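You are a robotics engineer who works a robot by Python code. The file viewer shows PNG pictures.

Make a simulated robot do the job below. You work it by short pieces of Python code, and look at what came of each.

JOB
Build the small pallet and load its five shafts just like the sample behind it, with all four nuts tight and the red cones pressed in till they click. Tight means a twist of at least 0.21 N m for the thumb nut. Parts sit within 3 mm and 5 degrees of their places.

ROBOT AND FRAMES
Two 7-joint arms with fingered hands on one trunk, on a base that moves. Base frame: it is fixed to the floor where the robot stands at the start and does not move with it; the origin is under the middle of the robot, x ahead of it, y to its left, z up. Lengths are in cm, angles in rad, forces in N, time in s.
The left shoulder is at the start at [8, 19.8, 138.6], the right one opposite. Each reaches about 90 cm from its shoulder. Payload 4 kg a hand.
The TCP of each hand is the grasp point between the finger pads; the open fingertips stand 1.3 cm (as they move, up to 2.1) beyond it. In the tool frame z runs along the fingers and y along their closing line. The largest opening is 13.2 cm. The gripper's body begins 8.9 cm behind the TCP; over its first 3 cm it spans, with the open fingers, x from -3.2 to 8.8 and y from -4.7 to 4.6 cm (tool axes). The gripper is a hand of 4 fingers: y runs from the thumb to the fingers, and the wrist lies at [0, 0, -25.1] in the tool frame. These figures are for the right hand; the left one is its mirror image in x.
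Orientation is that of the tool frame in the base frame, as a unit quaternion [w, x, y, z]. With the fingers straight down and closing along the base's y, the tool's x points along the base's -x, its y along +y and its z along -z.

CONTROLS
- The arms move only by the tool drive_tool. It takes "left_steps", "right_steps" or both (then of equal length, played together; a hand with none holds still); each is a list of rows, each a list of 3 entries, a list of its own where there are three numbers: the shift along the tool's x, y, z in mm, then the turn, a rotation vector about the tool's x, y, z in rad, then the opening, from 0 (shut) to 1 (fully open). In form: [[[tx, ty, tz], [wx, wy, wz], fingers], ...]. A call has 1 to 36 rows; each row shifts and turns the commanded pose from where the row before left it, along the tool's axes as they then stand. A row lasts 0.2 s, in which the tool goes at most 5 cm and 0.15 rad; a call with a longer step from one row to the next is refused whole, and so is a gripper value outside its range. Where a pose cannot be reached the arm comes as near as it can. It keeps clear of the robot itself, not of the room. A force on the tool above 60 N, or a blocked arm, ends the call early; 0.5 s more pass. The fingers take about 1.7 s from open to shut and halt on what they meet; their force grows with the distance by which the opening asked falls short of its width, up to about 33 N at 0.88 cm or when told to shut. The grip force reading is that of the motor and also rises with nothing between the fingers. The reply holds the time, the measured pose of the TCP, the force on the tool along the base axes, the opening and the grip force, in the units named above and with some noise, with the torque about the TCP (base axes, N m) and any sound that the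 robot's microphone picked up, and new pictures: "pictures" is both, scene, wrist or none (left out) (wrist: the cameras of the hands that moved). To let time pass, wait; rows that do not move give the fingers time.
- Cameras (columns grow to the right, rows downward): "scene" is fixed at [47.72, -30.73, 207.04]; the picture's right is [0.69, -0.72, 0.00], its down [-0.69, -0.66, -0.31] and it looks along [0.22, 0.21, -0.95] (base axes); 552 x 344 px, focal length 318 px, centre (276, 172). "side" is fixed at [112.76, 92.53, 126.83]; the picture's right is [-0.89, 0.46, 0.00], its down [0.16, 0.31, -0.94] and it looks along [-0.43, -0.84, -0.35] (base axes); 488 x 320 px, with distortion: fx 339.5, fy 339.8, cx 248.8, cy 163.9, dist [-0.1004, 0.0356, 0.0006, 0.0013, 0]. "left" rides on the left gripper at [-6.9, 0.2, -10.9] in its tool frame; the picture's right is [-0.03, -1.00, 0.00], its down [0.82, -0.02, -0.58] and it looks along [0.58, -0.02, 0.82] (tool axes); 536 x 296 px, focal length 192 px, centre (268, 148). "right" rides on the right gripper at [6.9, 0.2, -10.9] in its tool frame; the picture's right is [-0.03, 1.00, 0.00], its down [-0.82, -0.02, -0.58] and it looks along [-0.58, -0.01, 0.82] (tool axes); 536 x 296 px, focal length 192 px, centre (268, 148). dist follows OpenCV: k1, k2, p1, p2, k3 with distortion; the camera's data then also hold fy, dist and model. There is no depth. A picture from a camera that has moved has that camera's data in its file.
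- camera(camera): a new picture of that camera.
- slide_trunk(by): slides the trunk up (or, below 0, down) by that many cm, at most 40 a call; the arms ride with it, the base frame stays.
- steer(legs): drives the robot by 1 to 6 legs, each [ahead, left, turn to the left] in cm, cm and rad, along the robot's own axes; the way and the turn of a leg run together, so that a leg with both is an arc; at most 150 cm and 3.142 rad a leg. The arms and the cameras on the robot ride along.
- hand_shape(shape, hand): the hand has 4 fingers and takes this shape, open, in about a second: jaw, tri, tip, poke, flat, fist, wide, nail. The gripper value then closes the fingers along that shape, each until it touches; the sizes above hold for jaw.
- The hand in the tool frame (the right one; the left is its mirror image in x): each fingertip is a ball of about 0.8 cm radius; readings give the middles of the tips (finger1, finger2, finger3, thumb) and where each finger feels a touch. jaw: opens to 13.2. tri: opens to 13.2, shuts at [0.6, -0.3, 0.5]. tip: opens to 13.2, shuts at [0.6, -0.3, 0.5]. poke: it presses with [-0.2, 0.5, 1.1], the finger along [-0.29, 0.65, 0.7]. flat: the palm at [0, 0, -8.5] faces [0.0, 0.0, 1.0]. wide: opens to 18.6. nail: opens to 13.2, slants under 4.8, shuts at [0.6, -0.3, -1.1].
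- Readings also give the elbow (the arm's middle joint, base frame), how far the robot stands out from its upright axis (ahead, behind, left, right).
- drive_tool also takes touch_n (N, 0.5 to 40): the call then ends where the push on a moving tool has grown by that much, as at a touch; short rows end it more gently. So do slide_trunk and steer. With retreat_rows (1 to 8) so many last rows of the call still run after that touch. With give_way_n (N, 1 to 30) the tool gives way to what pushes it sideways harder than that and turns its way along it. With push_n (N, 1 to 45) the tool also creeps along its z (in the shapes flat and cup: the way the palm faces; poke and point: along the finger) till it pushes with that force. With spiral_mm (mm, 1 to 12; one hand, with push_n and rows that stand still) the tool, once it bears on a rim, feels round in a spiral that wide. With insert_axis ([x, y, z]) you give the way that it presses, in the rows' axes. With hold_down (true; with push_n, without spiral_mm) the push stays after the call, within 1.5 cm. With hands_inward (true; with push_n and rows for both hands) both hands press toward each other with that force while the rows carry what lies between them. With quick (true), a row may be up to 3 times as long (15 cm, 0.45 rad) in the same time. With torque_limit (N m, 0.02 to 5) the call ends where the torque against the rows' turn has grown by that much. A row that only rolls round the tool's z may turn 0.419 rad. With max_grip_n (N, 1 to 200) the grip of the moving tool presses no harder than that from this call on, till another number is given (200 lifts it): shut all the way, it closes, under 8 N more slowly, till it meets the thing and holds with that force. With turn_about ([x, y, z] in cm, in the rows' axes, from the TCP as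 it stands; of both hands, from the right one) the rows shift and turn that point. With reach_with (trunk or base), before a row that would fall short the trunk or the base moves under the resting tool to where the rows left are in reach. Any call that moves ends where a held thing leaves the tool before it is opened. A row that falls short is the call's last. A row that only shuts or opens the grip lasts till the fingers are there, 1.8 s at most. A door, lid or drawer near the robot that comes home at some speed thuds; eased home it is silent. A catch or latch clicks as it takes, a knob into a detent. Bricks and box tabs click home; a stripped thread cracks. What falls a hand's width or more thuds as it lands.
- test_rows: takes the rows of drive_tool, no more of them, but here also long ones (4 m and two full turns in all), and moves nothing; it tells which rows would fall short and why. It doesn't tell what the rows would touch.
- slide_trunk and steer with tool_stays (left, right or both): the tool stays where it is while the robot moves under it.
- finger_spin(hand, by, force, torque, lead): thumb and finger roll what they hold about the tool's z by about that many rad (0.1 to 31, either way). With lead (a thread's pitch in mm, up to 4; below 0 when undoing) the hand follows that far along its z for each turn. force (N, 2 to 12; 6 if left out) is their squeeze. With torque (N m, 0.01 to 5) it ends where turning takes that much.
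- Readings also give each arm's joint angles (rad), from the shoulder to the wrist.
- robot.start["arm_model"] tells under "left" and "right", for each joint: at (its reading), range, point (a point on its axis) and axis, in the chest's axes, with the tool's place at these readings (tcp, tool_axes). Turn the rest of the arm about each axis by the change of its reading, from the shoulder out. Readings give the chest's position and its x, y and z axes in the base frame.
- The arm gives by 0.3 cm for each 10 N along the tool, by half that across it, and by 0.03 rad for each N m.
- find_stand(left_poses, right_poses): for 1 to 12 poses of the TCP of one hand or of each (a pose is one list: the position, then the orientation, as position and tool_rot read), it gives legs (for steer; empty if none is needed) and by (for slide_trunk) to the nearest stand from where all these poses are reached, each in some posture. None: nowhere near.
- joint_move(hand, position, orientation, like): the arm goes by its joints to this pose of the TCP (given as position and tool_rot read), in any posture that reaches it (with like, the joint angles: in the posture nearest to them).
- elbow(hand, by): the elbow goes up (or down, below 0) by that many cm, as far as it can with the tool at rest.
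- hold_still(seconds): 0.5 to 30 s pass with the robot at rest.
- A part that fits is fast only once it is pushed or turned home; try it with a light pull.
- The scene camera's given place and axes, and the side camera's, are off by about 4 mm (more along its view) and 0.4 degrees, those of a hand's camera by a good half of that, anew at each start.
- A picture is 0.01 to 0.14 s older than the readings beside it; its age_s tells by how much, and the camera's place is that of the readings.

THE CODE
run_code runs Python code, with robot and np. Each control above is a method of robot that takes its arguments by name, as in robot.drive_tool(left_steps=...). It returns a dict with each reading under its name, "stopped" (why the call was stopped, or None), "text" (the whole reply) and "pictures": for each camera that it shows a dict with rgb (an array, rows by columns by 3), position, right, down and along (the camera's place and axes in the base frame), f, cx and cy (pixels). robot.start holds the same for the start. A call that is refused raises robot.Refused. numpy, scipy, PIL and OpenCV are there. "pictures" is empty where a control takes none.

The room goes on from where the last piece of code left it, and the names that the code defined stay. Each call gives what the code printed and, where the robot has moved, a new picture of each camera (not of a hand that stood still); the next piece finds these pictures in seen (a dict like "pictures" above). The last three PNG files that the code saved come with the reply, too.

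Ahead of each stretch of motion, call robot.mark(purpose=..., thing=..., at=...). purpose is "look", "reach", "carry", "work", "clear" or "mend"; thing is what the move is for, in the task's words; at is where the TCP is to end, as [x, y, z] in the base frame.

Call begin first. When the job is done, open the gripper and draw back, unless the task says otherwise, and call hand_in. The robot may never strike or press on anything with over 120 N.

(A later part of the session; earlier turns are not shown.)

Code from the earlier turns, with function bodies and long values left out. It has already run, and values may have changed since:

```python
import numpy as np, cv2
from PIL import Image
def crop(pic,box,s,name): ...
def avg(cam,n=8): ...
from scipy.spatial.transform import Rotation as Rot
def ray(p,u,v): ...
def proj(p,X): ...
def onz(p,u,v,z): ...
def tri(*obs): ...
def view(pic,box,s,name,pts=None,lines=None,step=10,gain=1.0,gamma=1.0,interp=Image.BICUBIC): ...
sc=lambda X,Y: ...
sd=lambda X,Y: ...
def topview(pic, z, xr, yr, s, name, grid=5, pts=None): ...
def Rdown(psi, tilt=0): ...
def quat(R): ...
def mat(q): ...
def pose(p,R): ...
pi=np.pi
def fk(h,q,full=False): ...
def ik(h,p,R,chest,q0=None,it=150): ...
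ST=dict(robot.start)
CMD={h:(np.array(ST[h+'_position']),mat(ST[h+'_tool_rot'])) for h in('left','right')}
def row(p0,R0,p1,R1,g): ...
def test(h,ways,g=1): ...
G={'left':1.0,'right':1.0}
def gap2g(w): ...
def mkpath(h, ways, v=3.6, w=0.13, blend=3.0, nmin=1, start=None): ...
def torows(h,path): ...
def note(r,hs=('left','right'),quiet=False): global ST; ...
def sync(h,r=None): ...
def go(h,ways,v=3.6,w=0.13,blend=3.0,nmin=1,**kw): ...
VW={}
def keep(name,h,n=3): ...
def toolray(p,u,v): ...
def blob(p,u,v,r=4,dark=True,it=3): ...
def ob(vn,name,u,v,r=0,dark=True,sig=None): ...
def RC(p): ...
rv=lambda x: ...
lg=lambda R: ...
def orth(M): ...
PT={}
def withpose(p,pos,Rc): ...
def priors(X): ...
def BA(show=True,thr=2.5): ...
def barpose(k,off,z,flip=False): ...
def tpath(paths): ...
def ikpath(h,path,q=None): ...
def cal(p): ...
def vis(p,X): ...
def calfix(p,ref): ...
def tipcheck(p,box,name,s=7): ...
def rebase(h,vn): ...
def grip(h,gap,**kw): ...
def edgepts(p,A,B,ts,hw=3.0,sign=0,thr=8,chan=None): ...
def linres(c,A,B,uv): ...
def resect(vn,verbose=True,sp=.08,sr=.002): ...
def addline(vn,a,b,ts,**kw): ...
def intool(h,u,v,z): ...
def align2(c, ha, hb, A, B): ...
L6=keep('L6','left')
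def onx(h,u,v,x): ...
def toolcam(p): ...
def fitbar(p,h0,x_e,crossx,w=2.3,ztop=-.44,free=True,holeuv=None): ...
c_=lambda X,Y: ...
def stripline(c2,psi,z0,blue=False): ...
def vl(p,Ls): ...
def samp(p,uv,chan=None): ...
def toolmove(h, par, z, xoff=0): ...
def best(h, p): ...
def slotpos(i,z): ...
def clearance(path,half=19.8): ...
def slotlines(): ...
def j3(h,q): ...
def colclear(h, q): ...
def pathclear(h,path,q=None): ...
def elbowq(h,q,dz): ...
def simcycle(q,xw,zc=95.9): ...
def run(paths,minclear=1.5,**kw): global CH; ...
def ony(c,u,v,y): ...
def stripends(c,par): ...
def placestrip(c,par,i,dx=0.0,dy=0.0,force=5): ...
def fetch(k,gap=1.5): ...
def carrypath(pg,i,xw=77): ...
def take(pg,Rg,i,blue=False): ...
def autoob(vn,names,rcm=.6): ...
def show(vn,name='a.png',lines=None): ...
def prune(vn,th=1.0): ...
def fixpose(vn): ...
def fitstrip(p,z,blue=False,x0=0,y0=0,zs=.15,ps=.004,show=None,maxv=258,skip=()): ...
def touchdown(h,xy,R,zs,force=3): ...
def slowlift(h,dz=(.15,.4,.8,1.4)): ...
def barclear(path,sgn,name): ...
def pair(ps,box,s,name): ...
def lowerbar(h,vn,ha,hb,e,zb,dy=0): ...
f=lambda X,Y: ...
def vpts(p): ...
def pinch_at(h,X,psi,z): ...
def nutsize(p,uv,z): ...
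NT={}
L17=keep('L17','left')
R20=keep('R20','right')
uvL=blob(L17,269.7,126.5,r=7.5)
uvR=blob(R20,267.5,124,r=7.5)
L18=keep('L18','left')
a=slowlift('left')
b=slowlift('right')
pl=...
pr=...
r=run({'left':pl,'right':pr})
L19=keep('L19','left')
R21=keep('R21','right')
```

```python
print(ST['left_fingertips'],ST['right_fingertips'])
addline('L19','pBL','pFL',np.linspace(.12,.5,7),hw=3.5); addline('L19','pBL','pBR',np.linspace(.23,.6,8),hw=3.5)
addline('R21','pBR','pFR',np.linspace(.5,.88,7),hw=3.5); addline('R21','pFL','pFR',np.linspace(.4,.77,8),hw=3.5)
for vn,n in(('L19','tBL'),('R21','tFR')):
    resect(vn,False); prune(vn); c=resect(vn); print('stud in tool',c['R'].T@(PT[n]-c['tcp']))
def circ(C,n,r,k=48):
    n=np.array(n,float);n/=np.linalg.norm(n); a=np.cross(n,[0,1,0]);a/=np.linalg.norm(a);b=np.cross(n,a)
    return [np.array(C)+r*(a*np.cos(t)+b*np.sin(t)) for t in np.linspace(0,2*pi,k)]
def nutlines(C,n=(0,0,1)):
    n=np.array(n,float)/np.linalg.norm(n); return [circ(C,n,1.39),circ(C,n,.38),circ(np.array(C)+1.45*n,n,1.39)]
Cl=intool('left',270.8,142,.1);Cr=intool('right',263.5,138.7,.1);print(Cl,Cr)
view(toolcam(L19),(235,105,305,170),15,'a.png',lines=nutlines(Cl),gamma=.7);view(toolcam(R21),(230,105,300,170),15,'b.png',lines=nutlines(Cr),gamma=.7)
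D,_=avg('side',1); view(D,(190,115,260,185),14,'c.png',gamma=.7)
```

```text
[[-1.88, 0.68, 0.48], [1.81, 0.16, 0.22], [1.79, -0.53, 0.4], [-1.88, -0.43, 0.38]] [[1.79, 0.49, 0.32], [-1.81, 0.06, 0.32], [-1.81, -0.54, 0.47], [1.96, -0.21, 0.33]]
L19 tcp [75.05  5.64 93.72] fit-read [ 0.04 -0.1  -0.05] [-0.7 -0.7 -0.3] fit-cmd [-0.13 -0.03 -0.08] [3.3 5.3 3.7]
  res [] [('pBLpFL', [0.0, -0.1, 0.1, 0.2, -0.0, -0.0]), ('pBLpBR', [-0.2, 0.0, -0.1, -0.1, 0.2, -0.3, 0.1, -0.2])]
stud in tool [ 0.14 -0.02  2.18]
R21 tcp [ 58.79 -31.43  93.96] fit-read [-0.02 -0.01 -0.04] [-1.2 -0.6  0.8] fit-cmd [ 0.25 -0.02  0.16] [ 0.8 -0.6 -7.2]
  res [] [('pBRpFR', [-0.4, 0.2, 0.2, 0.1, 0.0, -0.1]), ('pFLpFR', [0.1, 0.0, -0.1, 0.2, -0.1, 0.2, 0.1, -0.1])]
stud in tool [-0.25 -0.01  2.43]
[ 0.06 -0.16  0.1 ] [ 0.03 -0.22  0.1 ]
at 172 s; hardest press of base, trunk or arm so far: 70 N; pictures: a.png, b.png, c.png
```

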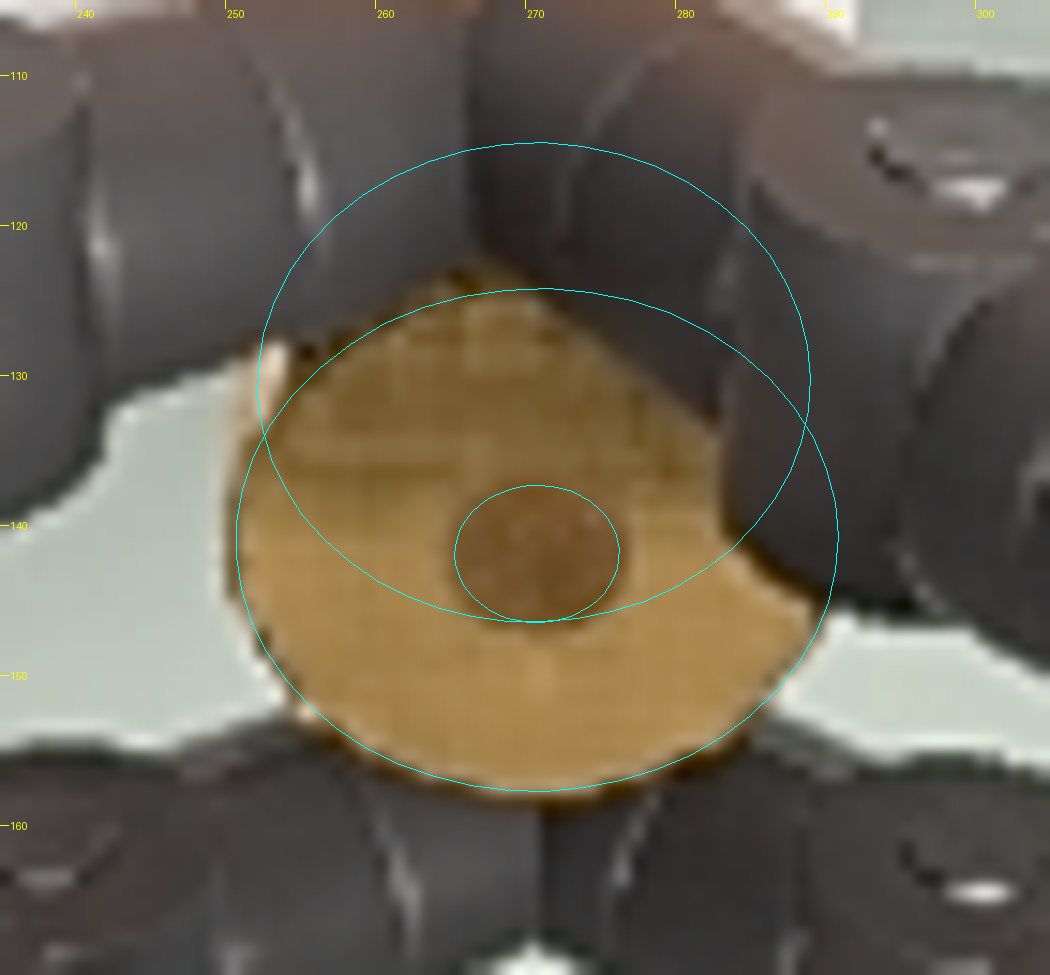

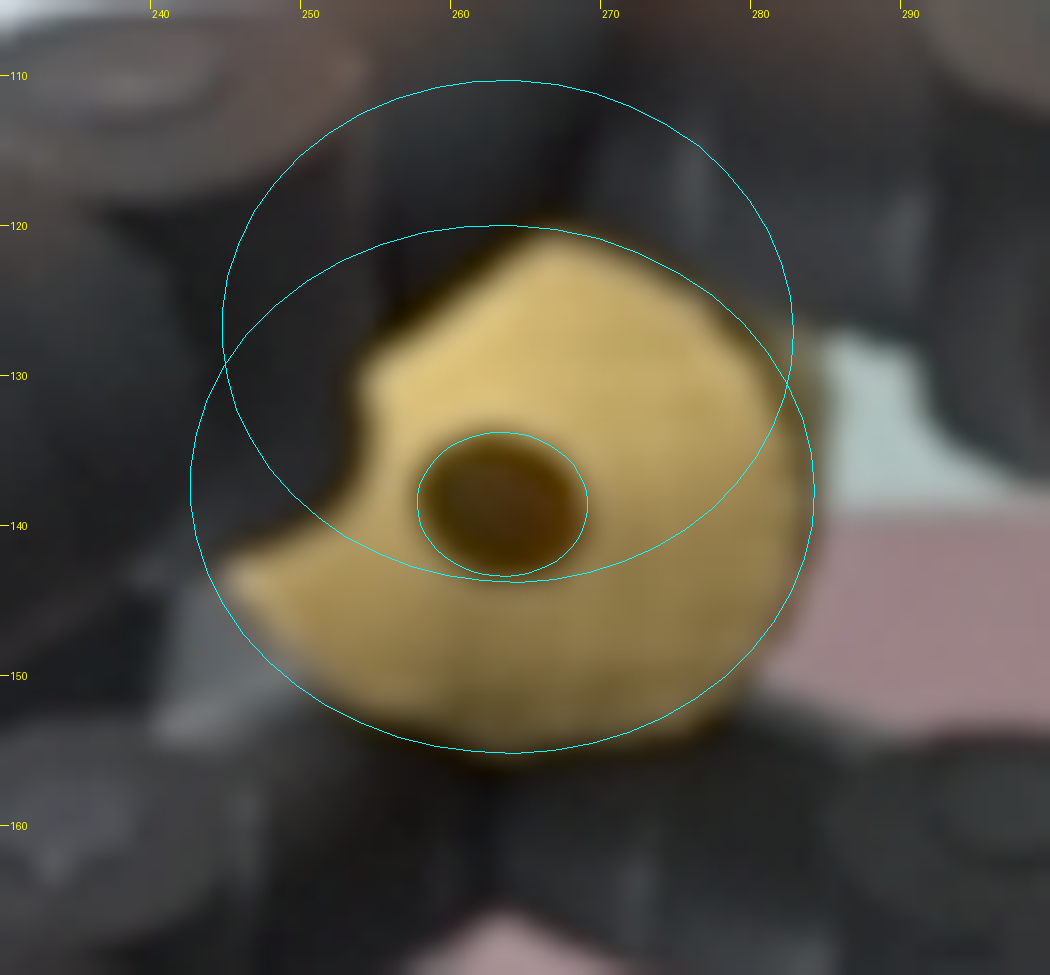

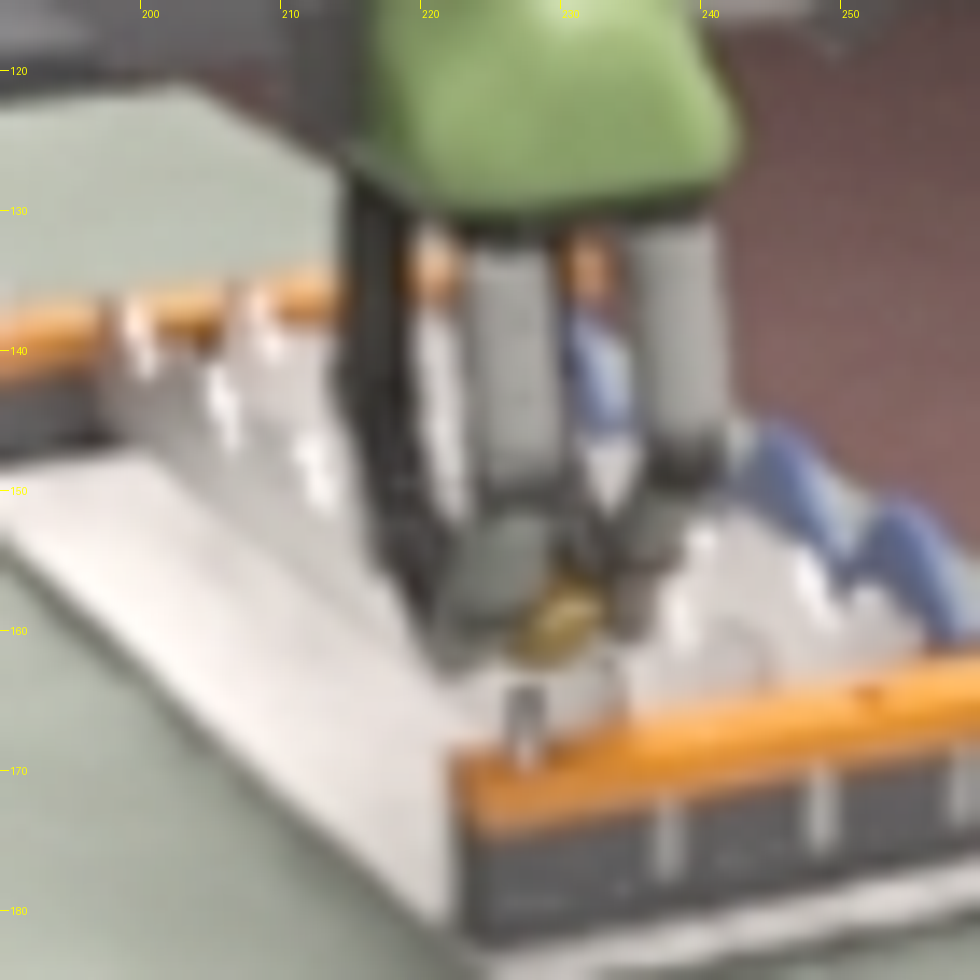

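```python
robot.mark(purpose='mend',thing='thumb nuts',at=CMD['left'][0].tolist())
r=run({h:[(CMD[h][0],CMD[h][1],gap2g(0.2))] for h in CMD},check=False,pics=None)
print(r['left_fingertips'],r['right_fingertips'])
L20=keep('L20','left');R22=keep('R22','right')
view(toolcam(L20),(235,105,305,170),15,'a.png',gamma=.7);view(toolcam(R22),(230,105,300,170),15,'b.png',gamma=.7)
```

```text
left t 172.2 p [75.    5.73 93.76] dcmd [-0.19  0.06 -0.04] drot(mrad) [4. 6. 4.] F [0.5, 0.1, -0.9] T [-0.01, 0.0, 0.0] gap 0.03 grip 11.7
right t 172.2 p [ 58.79 -31.42  93.99] dcmd [ 0.25 -0.    0.19] drot(mrad) [ 2. -0. -8.] F [0.5, -0.6, -1.3] T [0.03, 0.01, -0.03] gap 0.0 grip 12.0
{'left_mean force': [-0.34, 0.07, -0.51], 'left_touch': [[-1.61, 0.29, 0.43], None, None, None], 'right_mean force': [0.37, 0.45, -0.44], 'right_touch': [[1.62, 0.28, 0.39], None, None, None], "left joints allow a turn about the tool's z of": [3.84, -2.618], "right joints allow a turn about the tool's z of": [5.76, -0.698], 'hardest press of base, trunk or arm so far': '70 N', 'stops so far': 1}
[[-1.88, 0.68, 0.48], [1.81, 0.16, 0.22], [1.79, -0.53, 0.4], [-1.88, -0.43, 0.38]] [[1.79, 0.49, 0.32], [-1.81, 0.06, 0.32], [-1.81, -0.54, 0.47], [1.96, -0.21, 0.33]]
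L20 cam in tool [ -6.66   0.34 -10.84] [[-0.0236, -0.9998, 0.0007], [0.8159, -0.0196, -0.5777], [0.5776, -0.013, 0.8162]]
R22 cam in tool [  6.73   0.13 -10.85] [[-0.0224, 0.9998, -0.0012], [-0.8158, -0.0189, -0.5782], [-0.578, -0.0119, 0.8159]]
at 172 s; hardest press of base, trunk or arm so far: 70 N; pictures: scene, side, a.png, b.png
```

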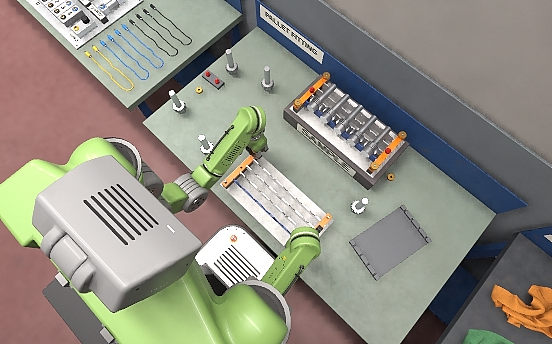

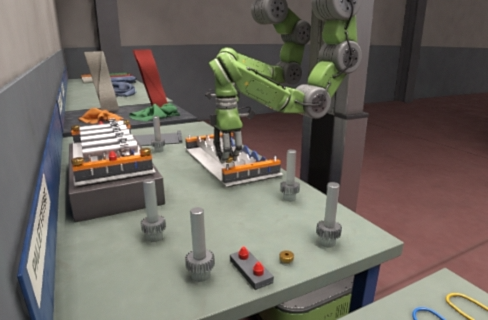

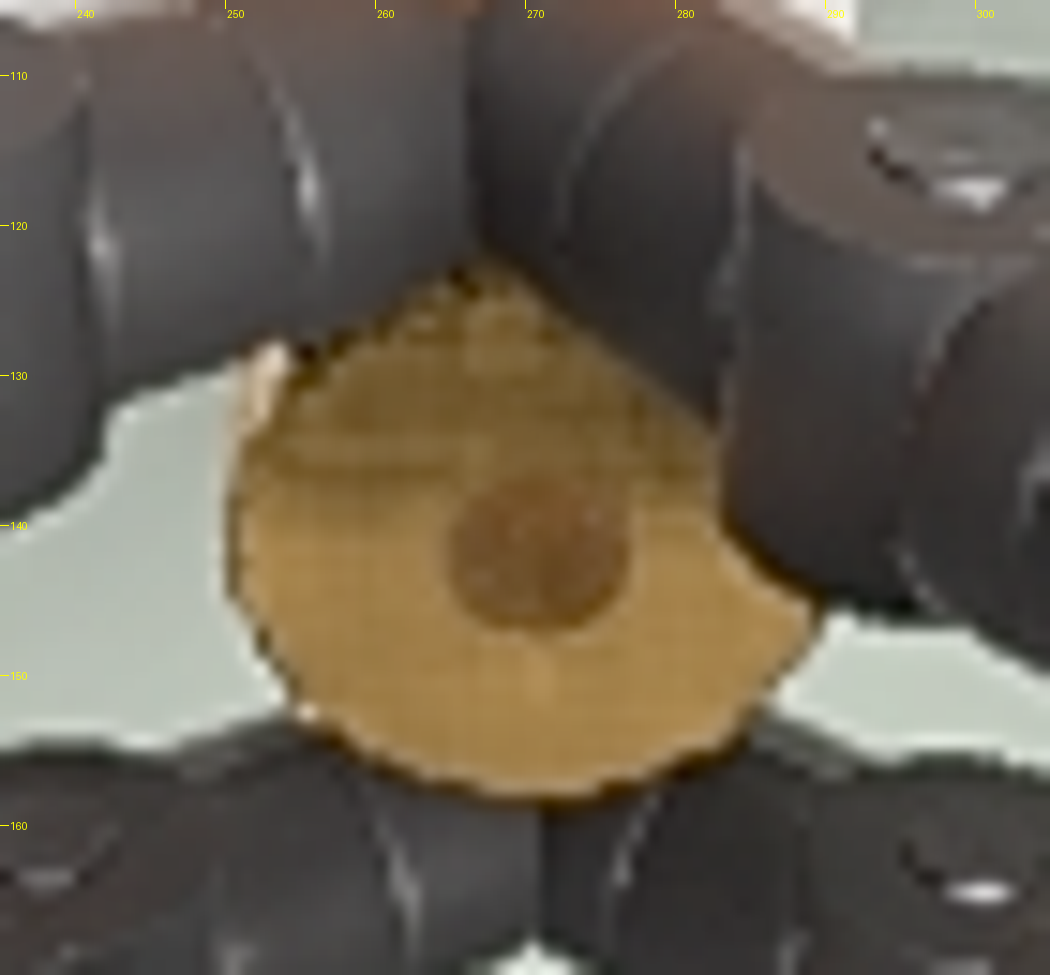

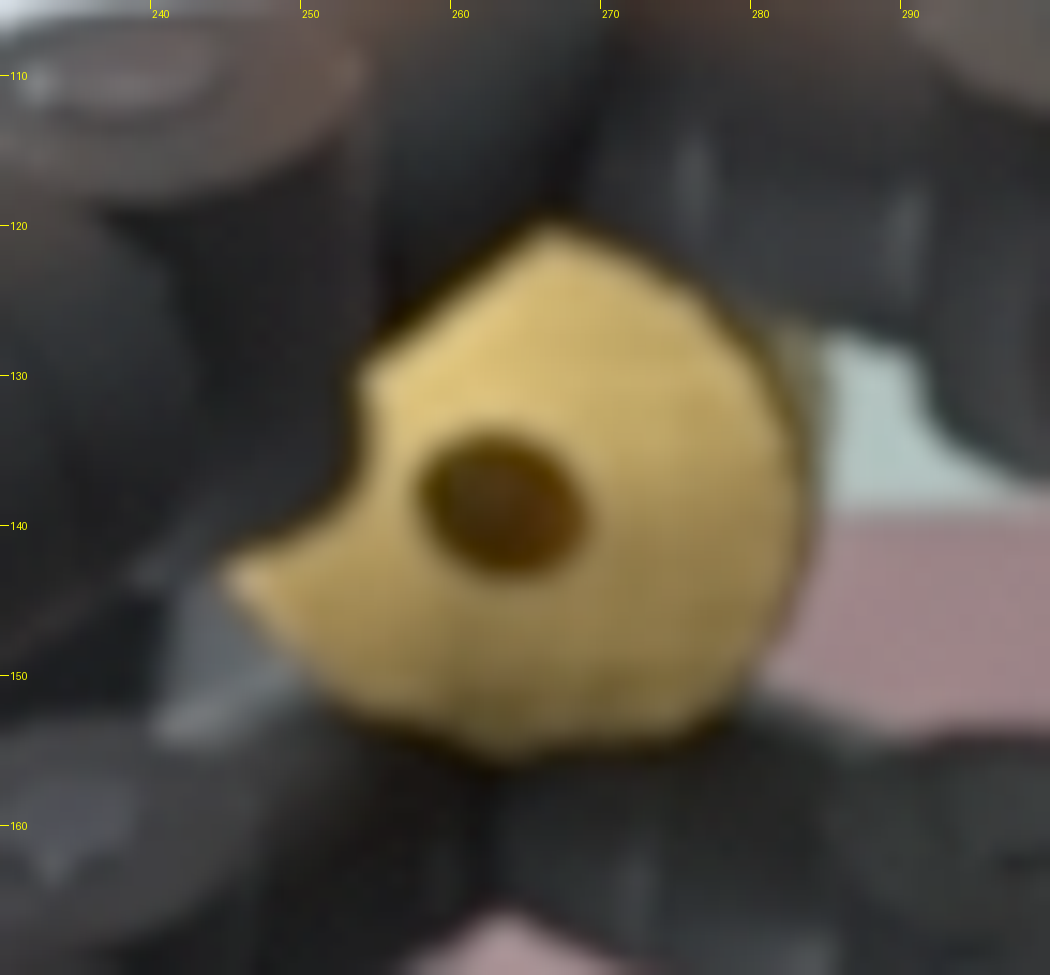

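```python
rebase('left','L19')
cb=np.array([.06,-.085,1.55]); Rt=Rot.from_rotvec([0.04,0,0]).as_matrix()
print('axis in base',Rdown(pi)@Rt@np.array([0,.05,1]))
def nutpose(stud,psi,zb,cb,Rt=np.eye(3)):
    R=Rdown(psi)@Rt; return np.r_[stud[:2],zb]-R@cb,R
robot.mark(purpose='carry',thing='thumb nut',at=[float(PT['tBL'][0]),float(PT['tBL'][1]),93.0])
path=[(*nutpose(PT['tBL'],pi,z,cb,Rt),G['left']) for z in [92.1,92.0,91.9]+list(np.arange(91.8,90.7,-.1))]
r=run({'left':path},touch_n=2.5)
L21=keep('L21','left'); view(toolcam(L21),(235,105,305,170),15,'a.png',gamma=.7)
D,_=avg('side',1); view(D,(205,140,255,185),18,'c.png',gamma=.7)
```

```text
axis in base [-0.   -0.01 -1.  ]
left t 174.8 p [75.15  5.33 93.2 ] dcmd [ 0.02 -0.19  0.85] drot(mrad) [-2. -6. -6.] F [0.2, 0.0, 0.7] T [-0.01, -0.02, 0.01] gap 0.03 grip 12.1
STOPPED stopped in row 10 (left hand): the force on the tool changed by as much as was asked; the commanded pose now lies on the row's line, as far along as the tool got
{'left_touch': [[-1.55, 0.34, 0.38], None, None, None], 'right_touch': [[1.66, 0.2, 0.37], None, None, None], "left joints allow a turn about the tool's z of": [3.84, -2.618], 'hardest press of base, trunk or arm so far': '70 N', 'stops so far': 1, 'stopped in row 10 (left hand)': "the force on the tool changed by as much as was asked; the commanded pose now lies on the row's line, as far along as the tool got"}
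L21 cam in tool [ -6.88   0.18 -10.75] [[-0.027, -0.9996, -0.0008], [0.8181, -0.0217, -0.5748], [0.5745, -0.0162, 0.8184]]
at 175 s; hardest press of base, trunk or arm so far: 70 N; pictures: scene, left, side, a.png, c.png
```

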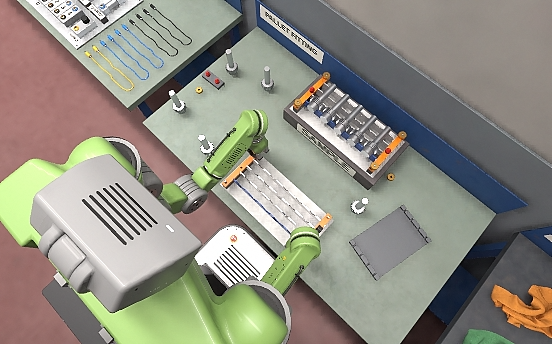

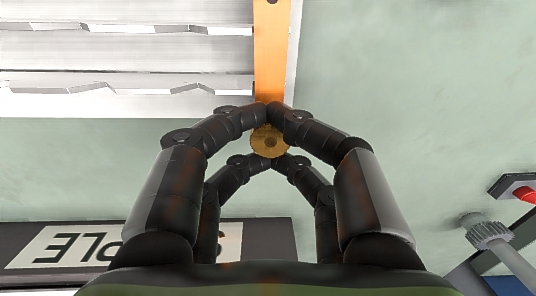

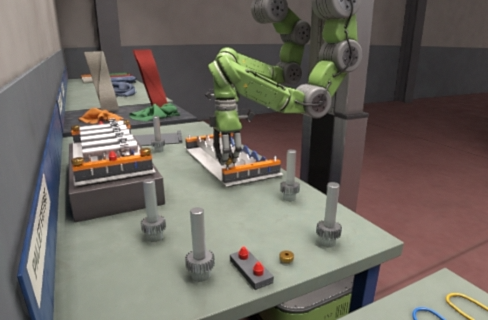

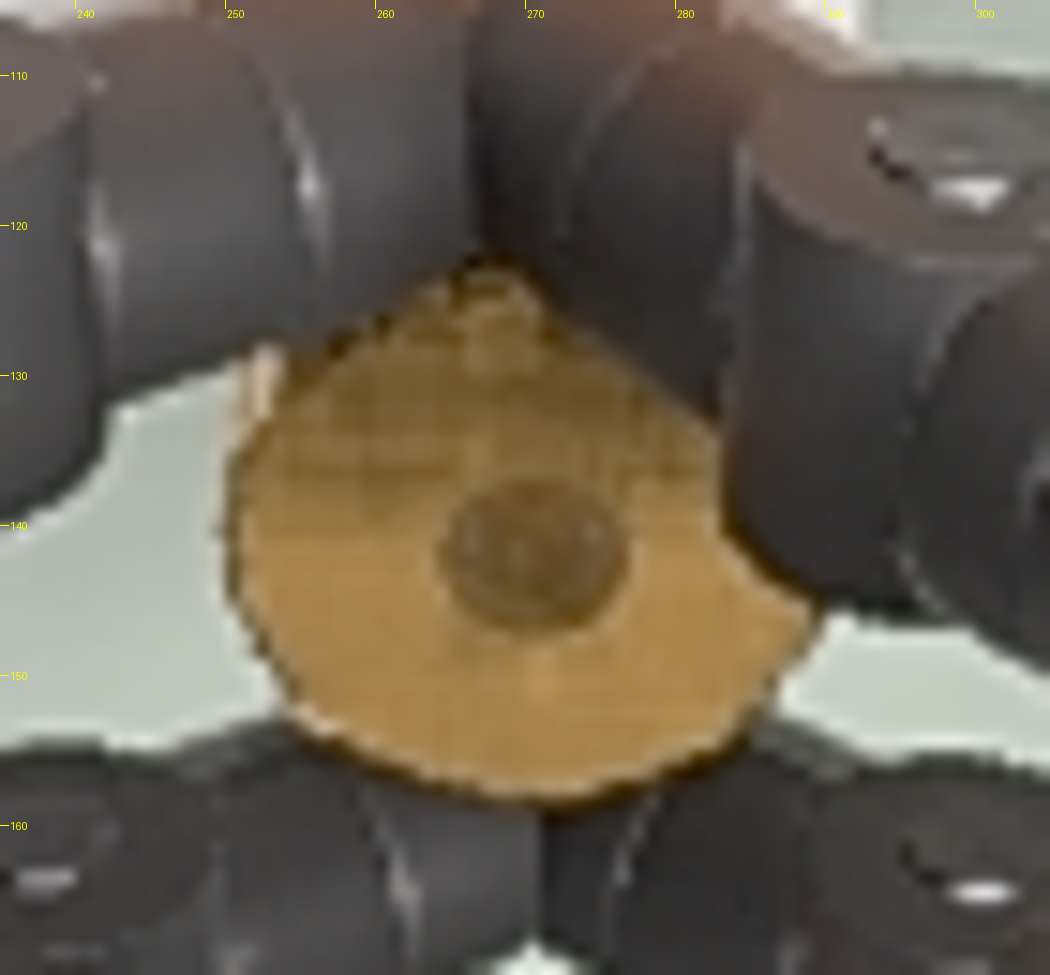

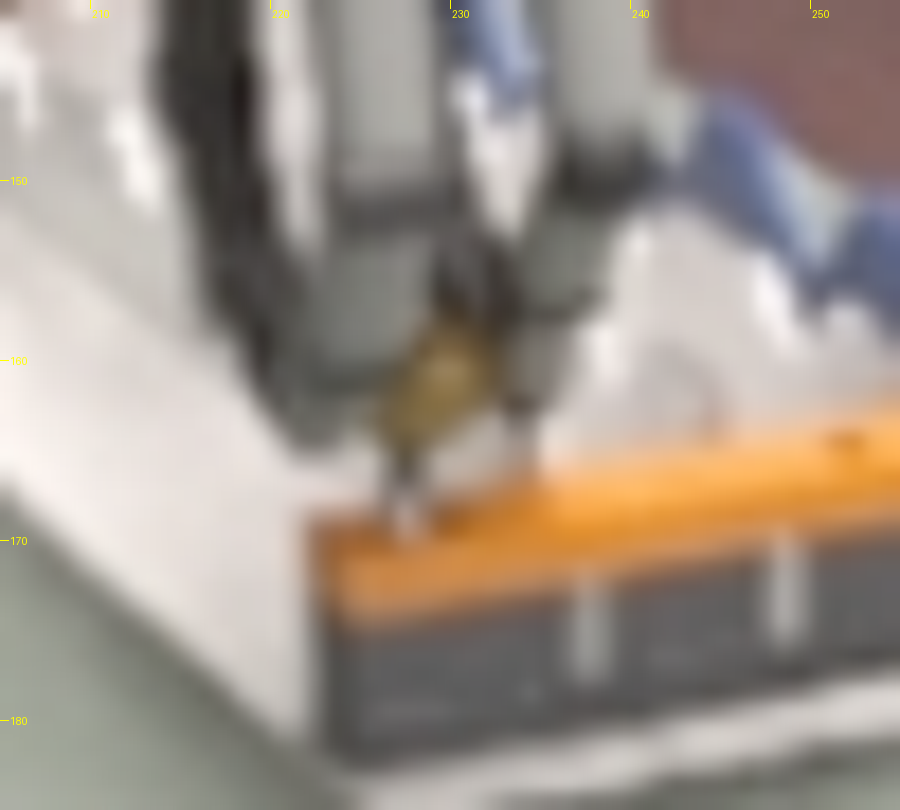

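```python
def fixstud(vn,n):
    side='L' if n[2]=='L' else 'R'
    if n[1]=='B':
        addline(vn,'pB'+side,'pF'+side,np.linspace(.12,.5,7),hw=3.5); addline(vn,'pB'+side,'pB'+('R' if side=='L' else 'L'),np.linspace(.23,.6,8),hw=3.5)
    else:
        addline(vn,'pF'+side,'pB'+side,np.linspace(.12,.5,7),hw=3.5); addline(vn,'pF'+side,'pF'+('R' if side=='L' else 'L'),np.linspace(.23,.6,8),hw=3.5)
    resect(vn,False); prune(vn); c=resect(vn); s=c['R'].T@(PT[n]-c['tcp']); print('stud in tool',s); return c,s
c,s=fixstud('L21','tBL'); print('nut bottom',cb)
```

```text
L21 tcp [75.07  5.4  93.1 ] fit-read [-0.08  0.07 -0.1 ] [0.6 1.1 0.7] fit-cmd [-0.08  0.07 -0.1 ] [0.6 1.1 0.7]
  res [] [('pBLpFL', [0.1, -0.1, -0.2, -0.1, 0.0, 0.0]), ('pBLpBR', [0.1, -0.0, -0.0, -0.1, -0.1, -0.2, -0.3, 0.2])]
stud in tool [ 0.11 -0.2   1.57]
nut bottom [ 0.06 -0.09  1.55]
at 175 s; hardest press of base, trunk or arm so far: 70 N; pictures: none, as the robot has not moved
```

```python
rebase('left','L21')
robot.mark(purpose='work',thing='thumb nut',at=[float(PT['tBL'][0]),float(PT['tBL'][1]),93.0])
zb=(c['tcp']+c['R']@cb)[2]
r=run({'left':[(*nutpose(PT['tBL'],pi,zb+.02,cb,Rt),G['left'])]*3},check=False,pics=None)
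path=[(*nutpose(PT['tBL'],ps,zb,cb,Rt),G['left']) for ps in np.linspace(pi,-.3,25)[1:]]
r=run({'left':path},push_n=3,torque_limit=.12)
print(r['text'][-900:])
```

```text
left t 175.4 p [75.2   5.45 93.09] dcmd [ 0.07 -0.07 -0.03] drot(mrad) [4. 2. 2.] F [0.2, 0.2, -0.6] T [0.03, -0.03, 0.03] gap 0.03 grip 11.8
{'left_mean force': [-0.1, -0.03, -0.57], 'left_touch': [[-1.67, 0.3, 0.39], None, None, [-1.61, -0.17, 0.35]], 'right_mean force': [-0.12, 0.28, -0.78], 'right_touch': [[1.63, 0.13, 0.38], None, None, None], "left joints allow a turn about the tool's z of": [3.84, -2.618], 'hardest press of base, trunk or arm so far': '70 N', 'stops so far': 1}
left t 180.7 p [75.2   5.89 91.94] dcmd [-0.09  0.1  -1.16] drot(mrad) [ 6.  5. -1.] F [-2.6, 0.1, 0.4] T [-0.06, 0.06, 0.0] gap 0.0 grip 11.6
{'left_touch': [[-1.6, 0.33, 0.35], [1.46, -0.01, 0.34], [1.47, -0.39, 0.5], None], 'right_touch': [[1.59, 0.26, 0.39], None, None, None], "left joints allow a turn about the tool's z of": [0.349, -6.109], 'hardest press of base, trunk or arm so far': '70 N', 'stops so far': 1}
119, 1.145, 2.309, 2.337, -2.74]
left_elbow: [45.4, 6.49, 112.82]
right_position: [58.7, -31.38, 93.97]
right_tool_rot: [0.0, 1.0, -0.004, 0.0]
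right_ft_force: [-0.3, 0.1, -0.5]
right_torque: [-0.02, -0.01, 0.01]
right_finger_gap: 0.0
right_grip_force: 12.3
right_shape: tip
right_fingertips: [[1.79, 0.49, 0.32], [-1.81, 0.06, 0.32], [-1.73, -0.58, 0.5], [2.03, -0.37, 0.38]]
right_touch: [[1.59, 0.26, 0.39], -, -, -]
right_joint angles: [-0.094, -1.002, 1.011, 1.883, 2.217, 2.421, -2.393]
right_elbow: [28.86, -34.23, 112.96]
left joints allow a turn about the tool's z of: [0.349, -6.109]
trunk travel left (down, up): [-79.8, 4.2]
robot x, y, heading: [30.91, -13.77, 0.003]
stands out: [53.9, 27.5, 27.5, 27.5]
chest position: [30.95, -13.59, 138.82]
chest axes: [[1.0, 0.0012, -0.0001], [-0.0012, 1.0, 0.0], [0.0001, 0.0, 1.0]]
hardest press of base, trunk or arm so far: 70 N
stops so far: 1
at 181 s; hardest press of base, trunk or arm so far: 70 N; pictures: scene, left, side
```

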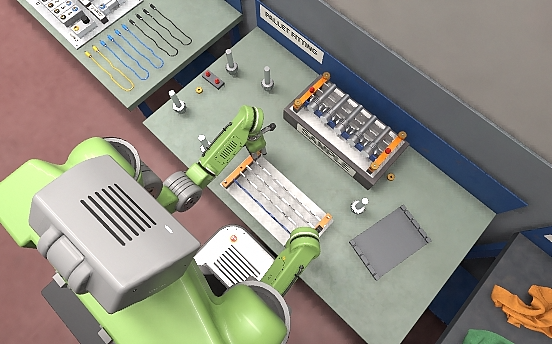

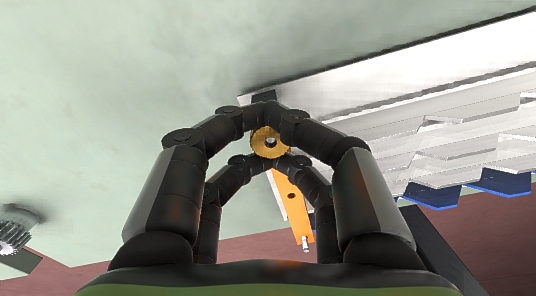

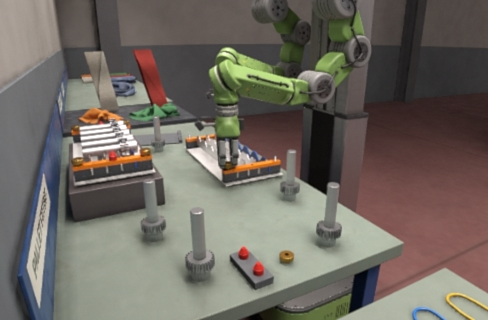

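```python
L22=keep('L22','left'); print(ST['left_fingertips'])
view(toolcam(L22),(235,105,305,170),15,'a.png',gamma=.7,lines=nutlines(intool('left',270.8,142,.1))[:2])
ob('L22','hL',291,195.5,r=5);ob('L22','tFL',305.5,249,sig=.7);ob('L22','pBL',238,95,sig=.8)
addline('L22','pBL','pBR',np.linspace(.12,.6,8),hw=3.5); show('L22','b.png')
c=resect('L22'); print('stud in tool',c['R'].T@(PT['tBL']-c['tcp']))
view(L6,(425,150,530,225),12,'c.png')
```

```text
L22 cam in tool [ -6.94   0.05 -10.81] [[-0.0271, -0.9997, -0.0002], [0.8162, -0.0222, -0.5774], [0.5772, -0.0159, 0.8165]]
[[-1.82, 0.45, 0.29], [1.82, 0.05, 0.26], [1.8, -0.62, 0.47], [-1.94, -0.21, 0.27]]
L22 tcp [75.21  5.81 91.85] fit-read [ 0.01 -0.08 -0.09] [1.  0.7 2.1] fit-cmd [-0.08  0.02 -1.26] [7.4 5.8 0.9]
  res [('hL', [0.0, -0.7]), ('tFL', [1.0, 1.7]), ('pBL', [-1.5, 2.0])] [('pBLpBR', [0.0, -0.1, -0.1, 0.1, 0.1, -0.1, -0.1])]
stud in tool [-0.03 -0.13  0.31]
at 181 s; hardest press of base, trunk or arm so far: 70 N; pictures: a.png, b.png, c.png
```

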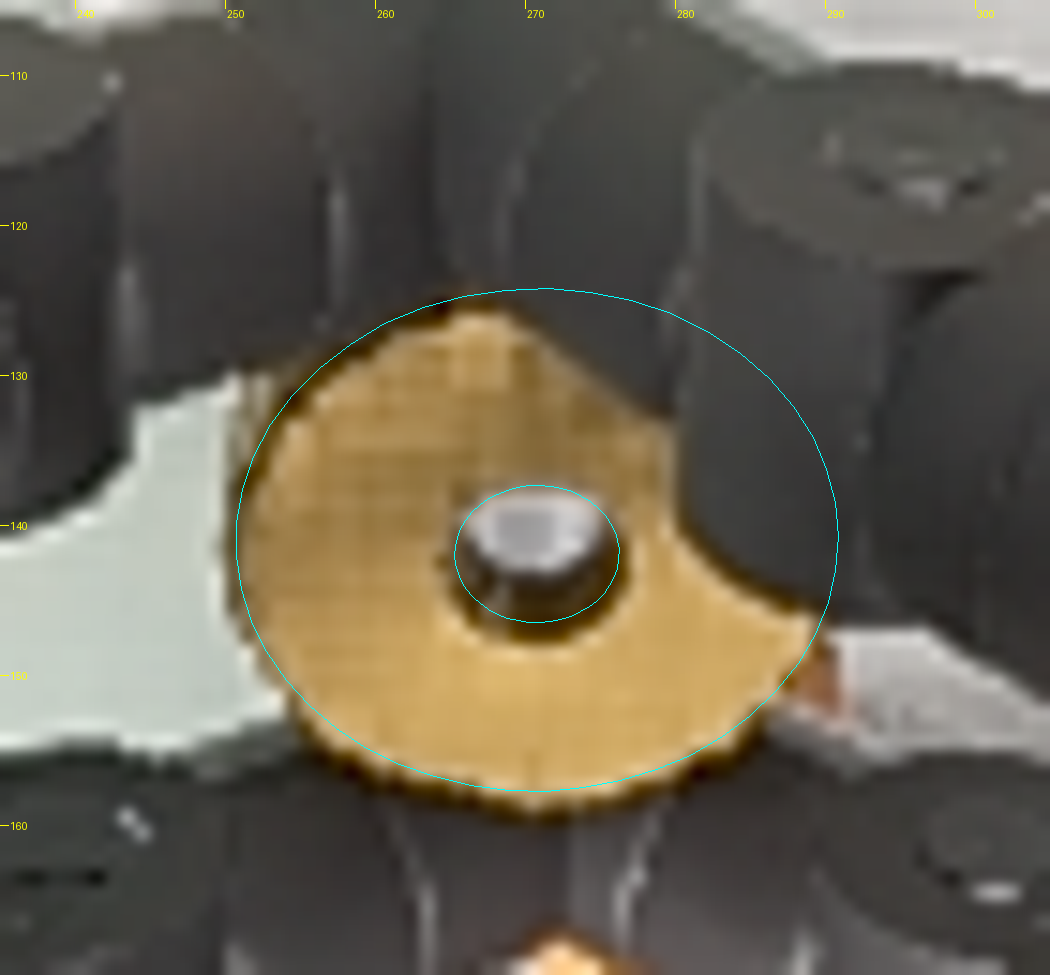

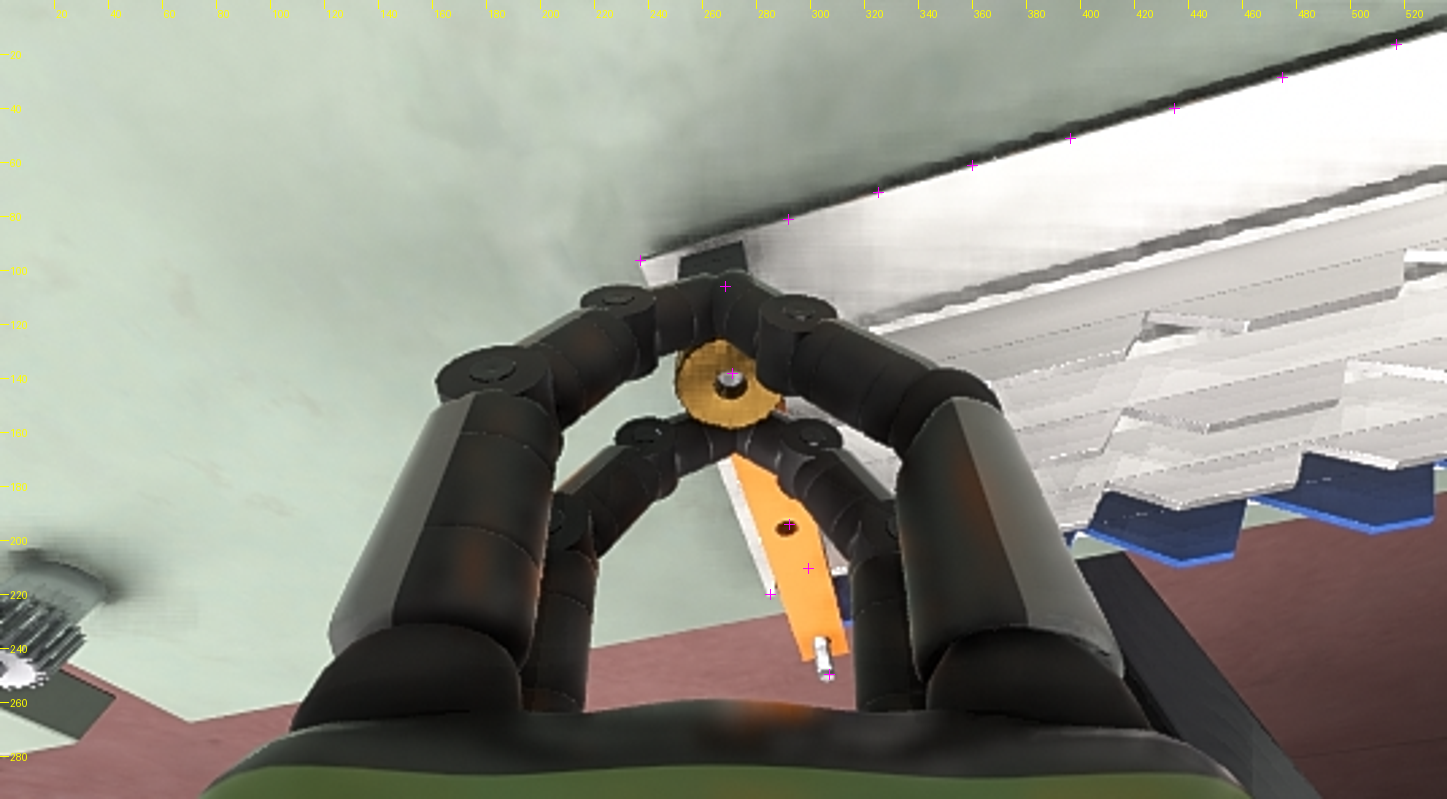

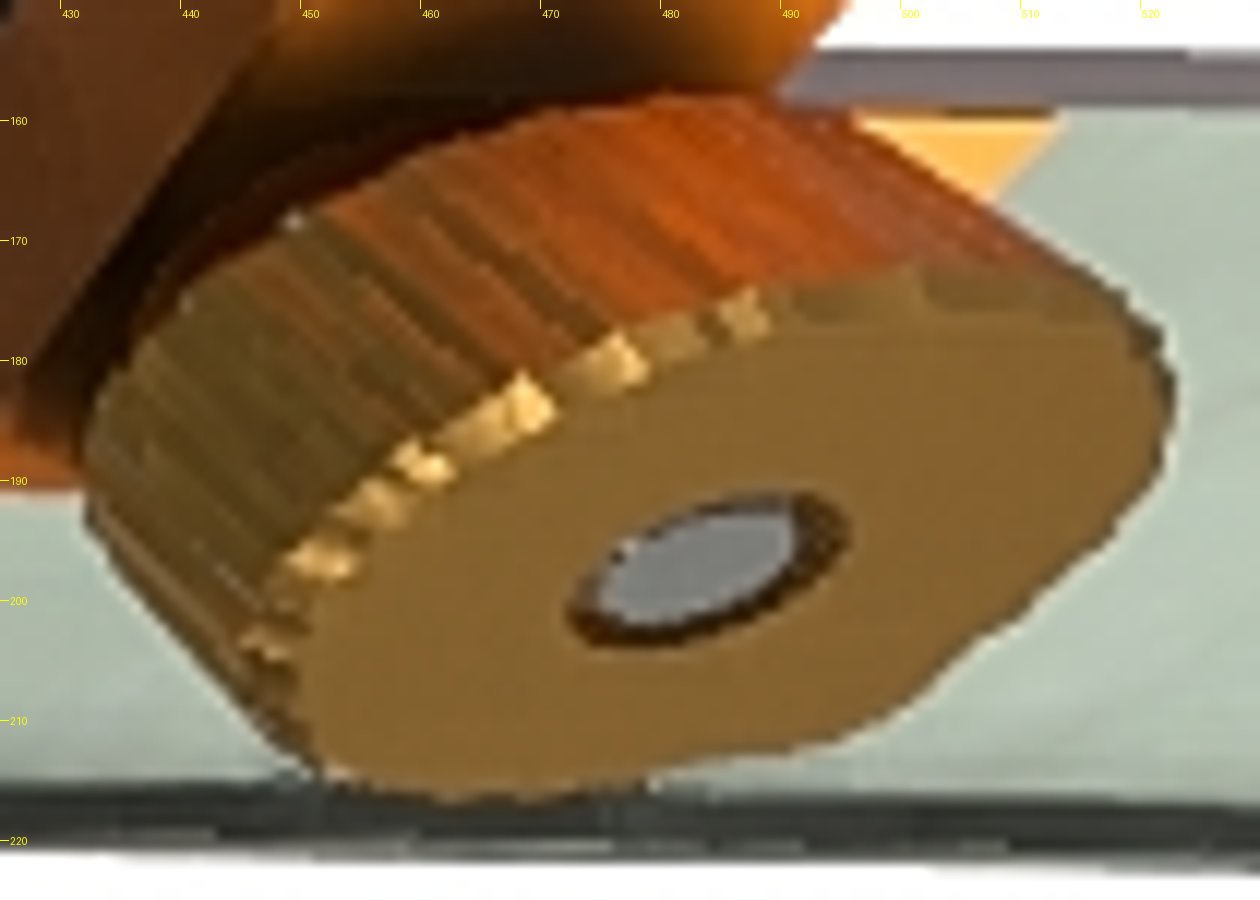

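```python
print(list(VW.keys()))
print(ST['text'])
pl,_=avg('left',3); pr,_=avg('right',3); ps,_=avg('scene',4); pd,_=avg('side',4)
view(pl,(0,0,536,296),2.4,'a.png',step=20)
view(pr,(0,0,536,296),2.4,'b.png',step=20)
im=np.vstack([cv2.resize(ps['rgb'],(1104,688),interpolation=cv2.INTER_CUBIC),cv2.resize(pd['rgb'],(1104,724),interpolation=cv2.INTER_CUBIC)]);Image.fromarray(im).save('c.png')
```

```text
['L1', 'R1', 'S0', 'D0', 'R0', 'L2', 'R2', 'S2', 'L3', 'L4', 'L5', 'L6', 'L7', 'L8', 'L9', 'L10', 'L11', 'R3', 'R4', 'R5', 'Lx', 'R6', 'R7', 'R8', 'Lx2', 'R9', 'R10', 'R11', 'R12', 'R13', 'R14', 'Lx3', 'L12', 'R15', 'L13', 'R16', 'L14', 'R17', 'L15', 'R18', 'L16', 'R19', 'L17', 'R20', 'L18', 'L19', 'R21', 'L20', 'R22', 'L21', 'L22']
clock: 180.7
left_position: [75.2, 5.89, 91.94]
left_tool_rot: [-0.006, 0.15, 0.989, -0.017]
left_ft_force: [-2.6, 0.1, 0.4]
left_torque: [-0.06, 0.06, 0.0]
left_finger_gap: 0.0
left_grip_force: 11.6
left_shape: tip
left_fingertips: [[-1.82, 0.45, 0.29], [1.82, 0.05, 0.26], [1.8, -0.62, 0.47], [-1.94, -0.21, 0.27]]
left_touch: [[-1.6, 0.33, 0.35], [1.46, -0.01, 0.34], [1.47, -0.39, 0.5], -]
left_joint angles: [0.01, -0.438, 1.119, 1.145, 2.309, 2.337, -2.74]
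left_elbow: [45.4, 6.49, 112.82]
right_position: [58.7, -31.38, 93.97]
right_tool_rot: [0.0, 1.0, -0.004, 0.0]
right_ft_force: [-0.3, 0.1, -0.5]
right_torque: [-0.02, -0.01, 0.01]
right_finger_gap: 0.0
right_grip_force: 12.3
right_shape: tip
right_fingertips: [[1.79, 0.49, 0.32], [-1.81, 0.06, 0.32], [-1.73, -0.58, 0.5], [2.03, -0.37, 0.38]]
right_touch: [[1.59, 0.26, 0.39], -, -, -]
right_joint angles: [-0.094, -1.002, 1.011, 1.883, 2.217, 2.421, -2.393]
right_elbow: [28.86, -34.23, 112.96]
left joints allow a turn about the tool's z of: [0.349, -6.109]
trunk travel left (down, up): [-79.8, 4.2]
robot x, y, heading: [30.91, -13.77, 0.003]
stands out: [53.9, 27.5, 27.5, 27.5]
chest position: [30.95, -13.59, 138.82]
chest axes: [[1.0, 0.0012, -0.0001], [-0.0012, 1.0, 0.0], [0.0001, 0.0, 1.0]]
hardest press of base, trunk or arm so far: 70 N
stops so far: 1
at 181 s; hardest press of base, trunk or arm so far: 70 N; pictures: a.png, b.png, c.png
```

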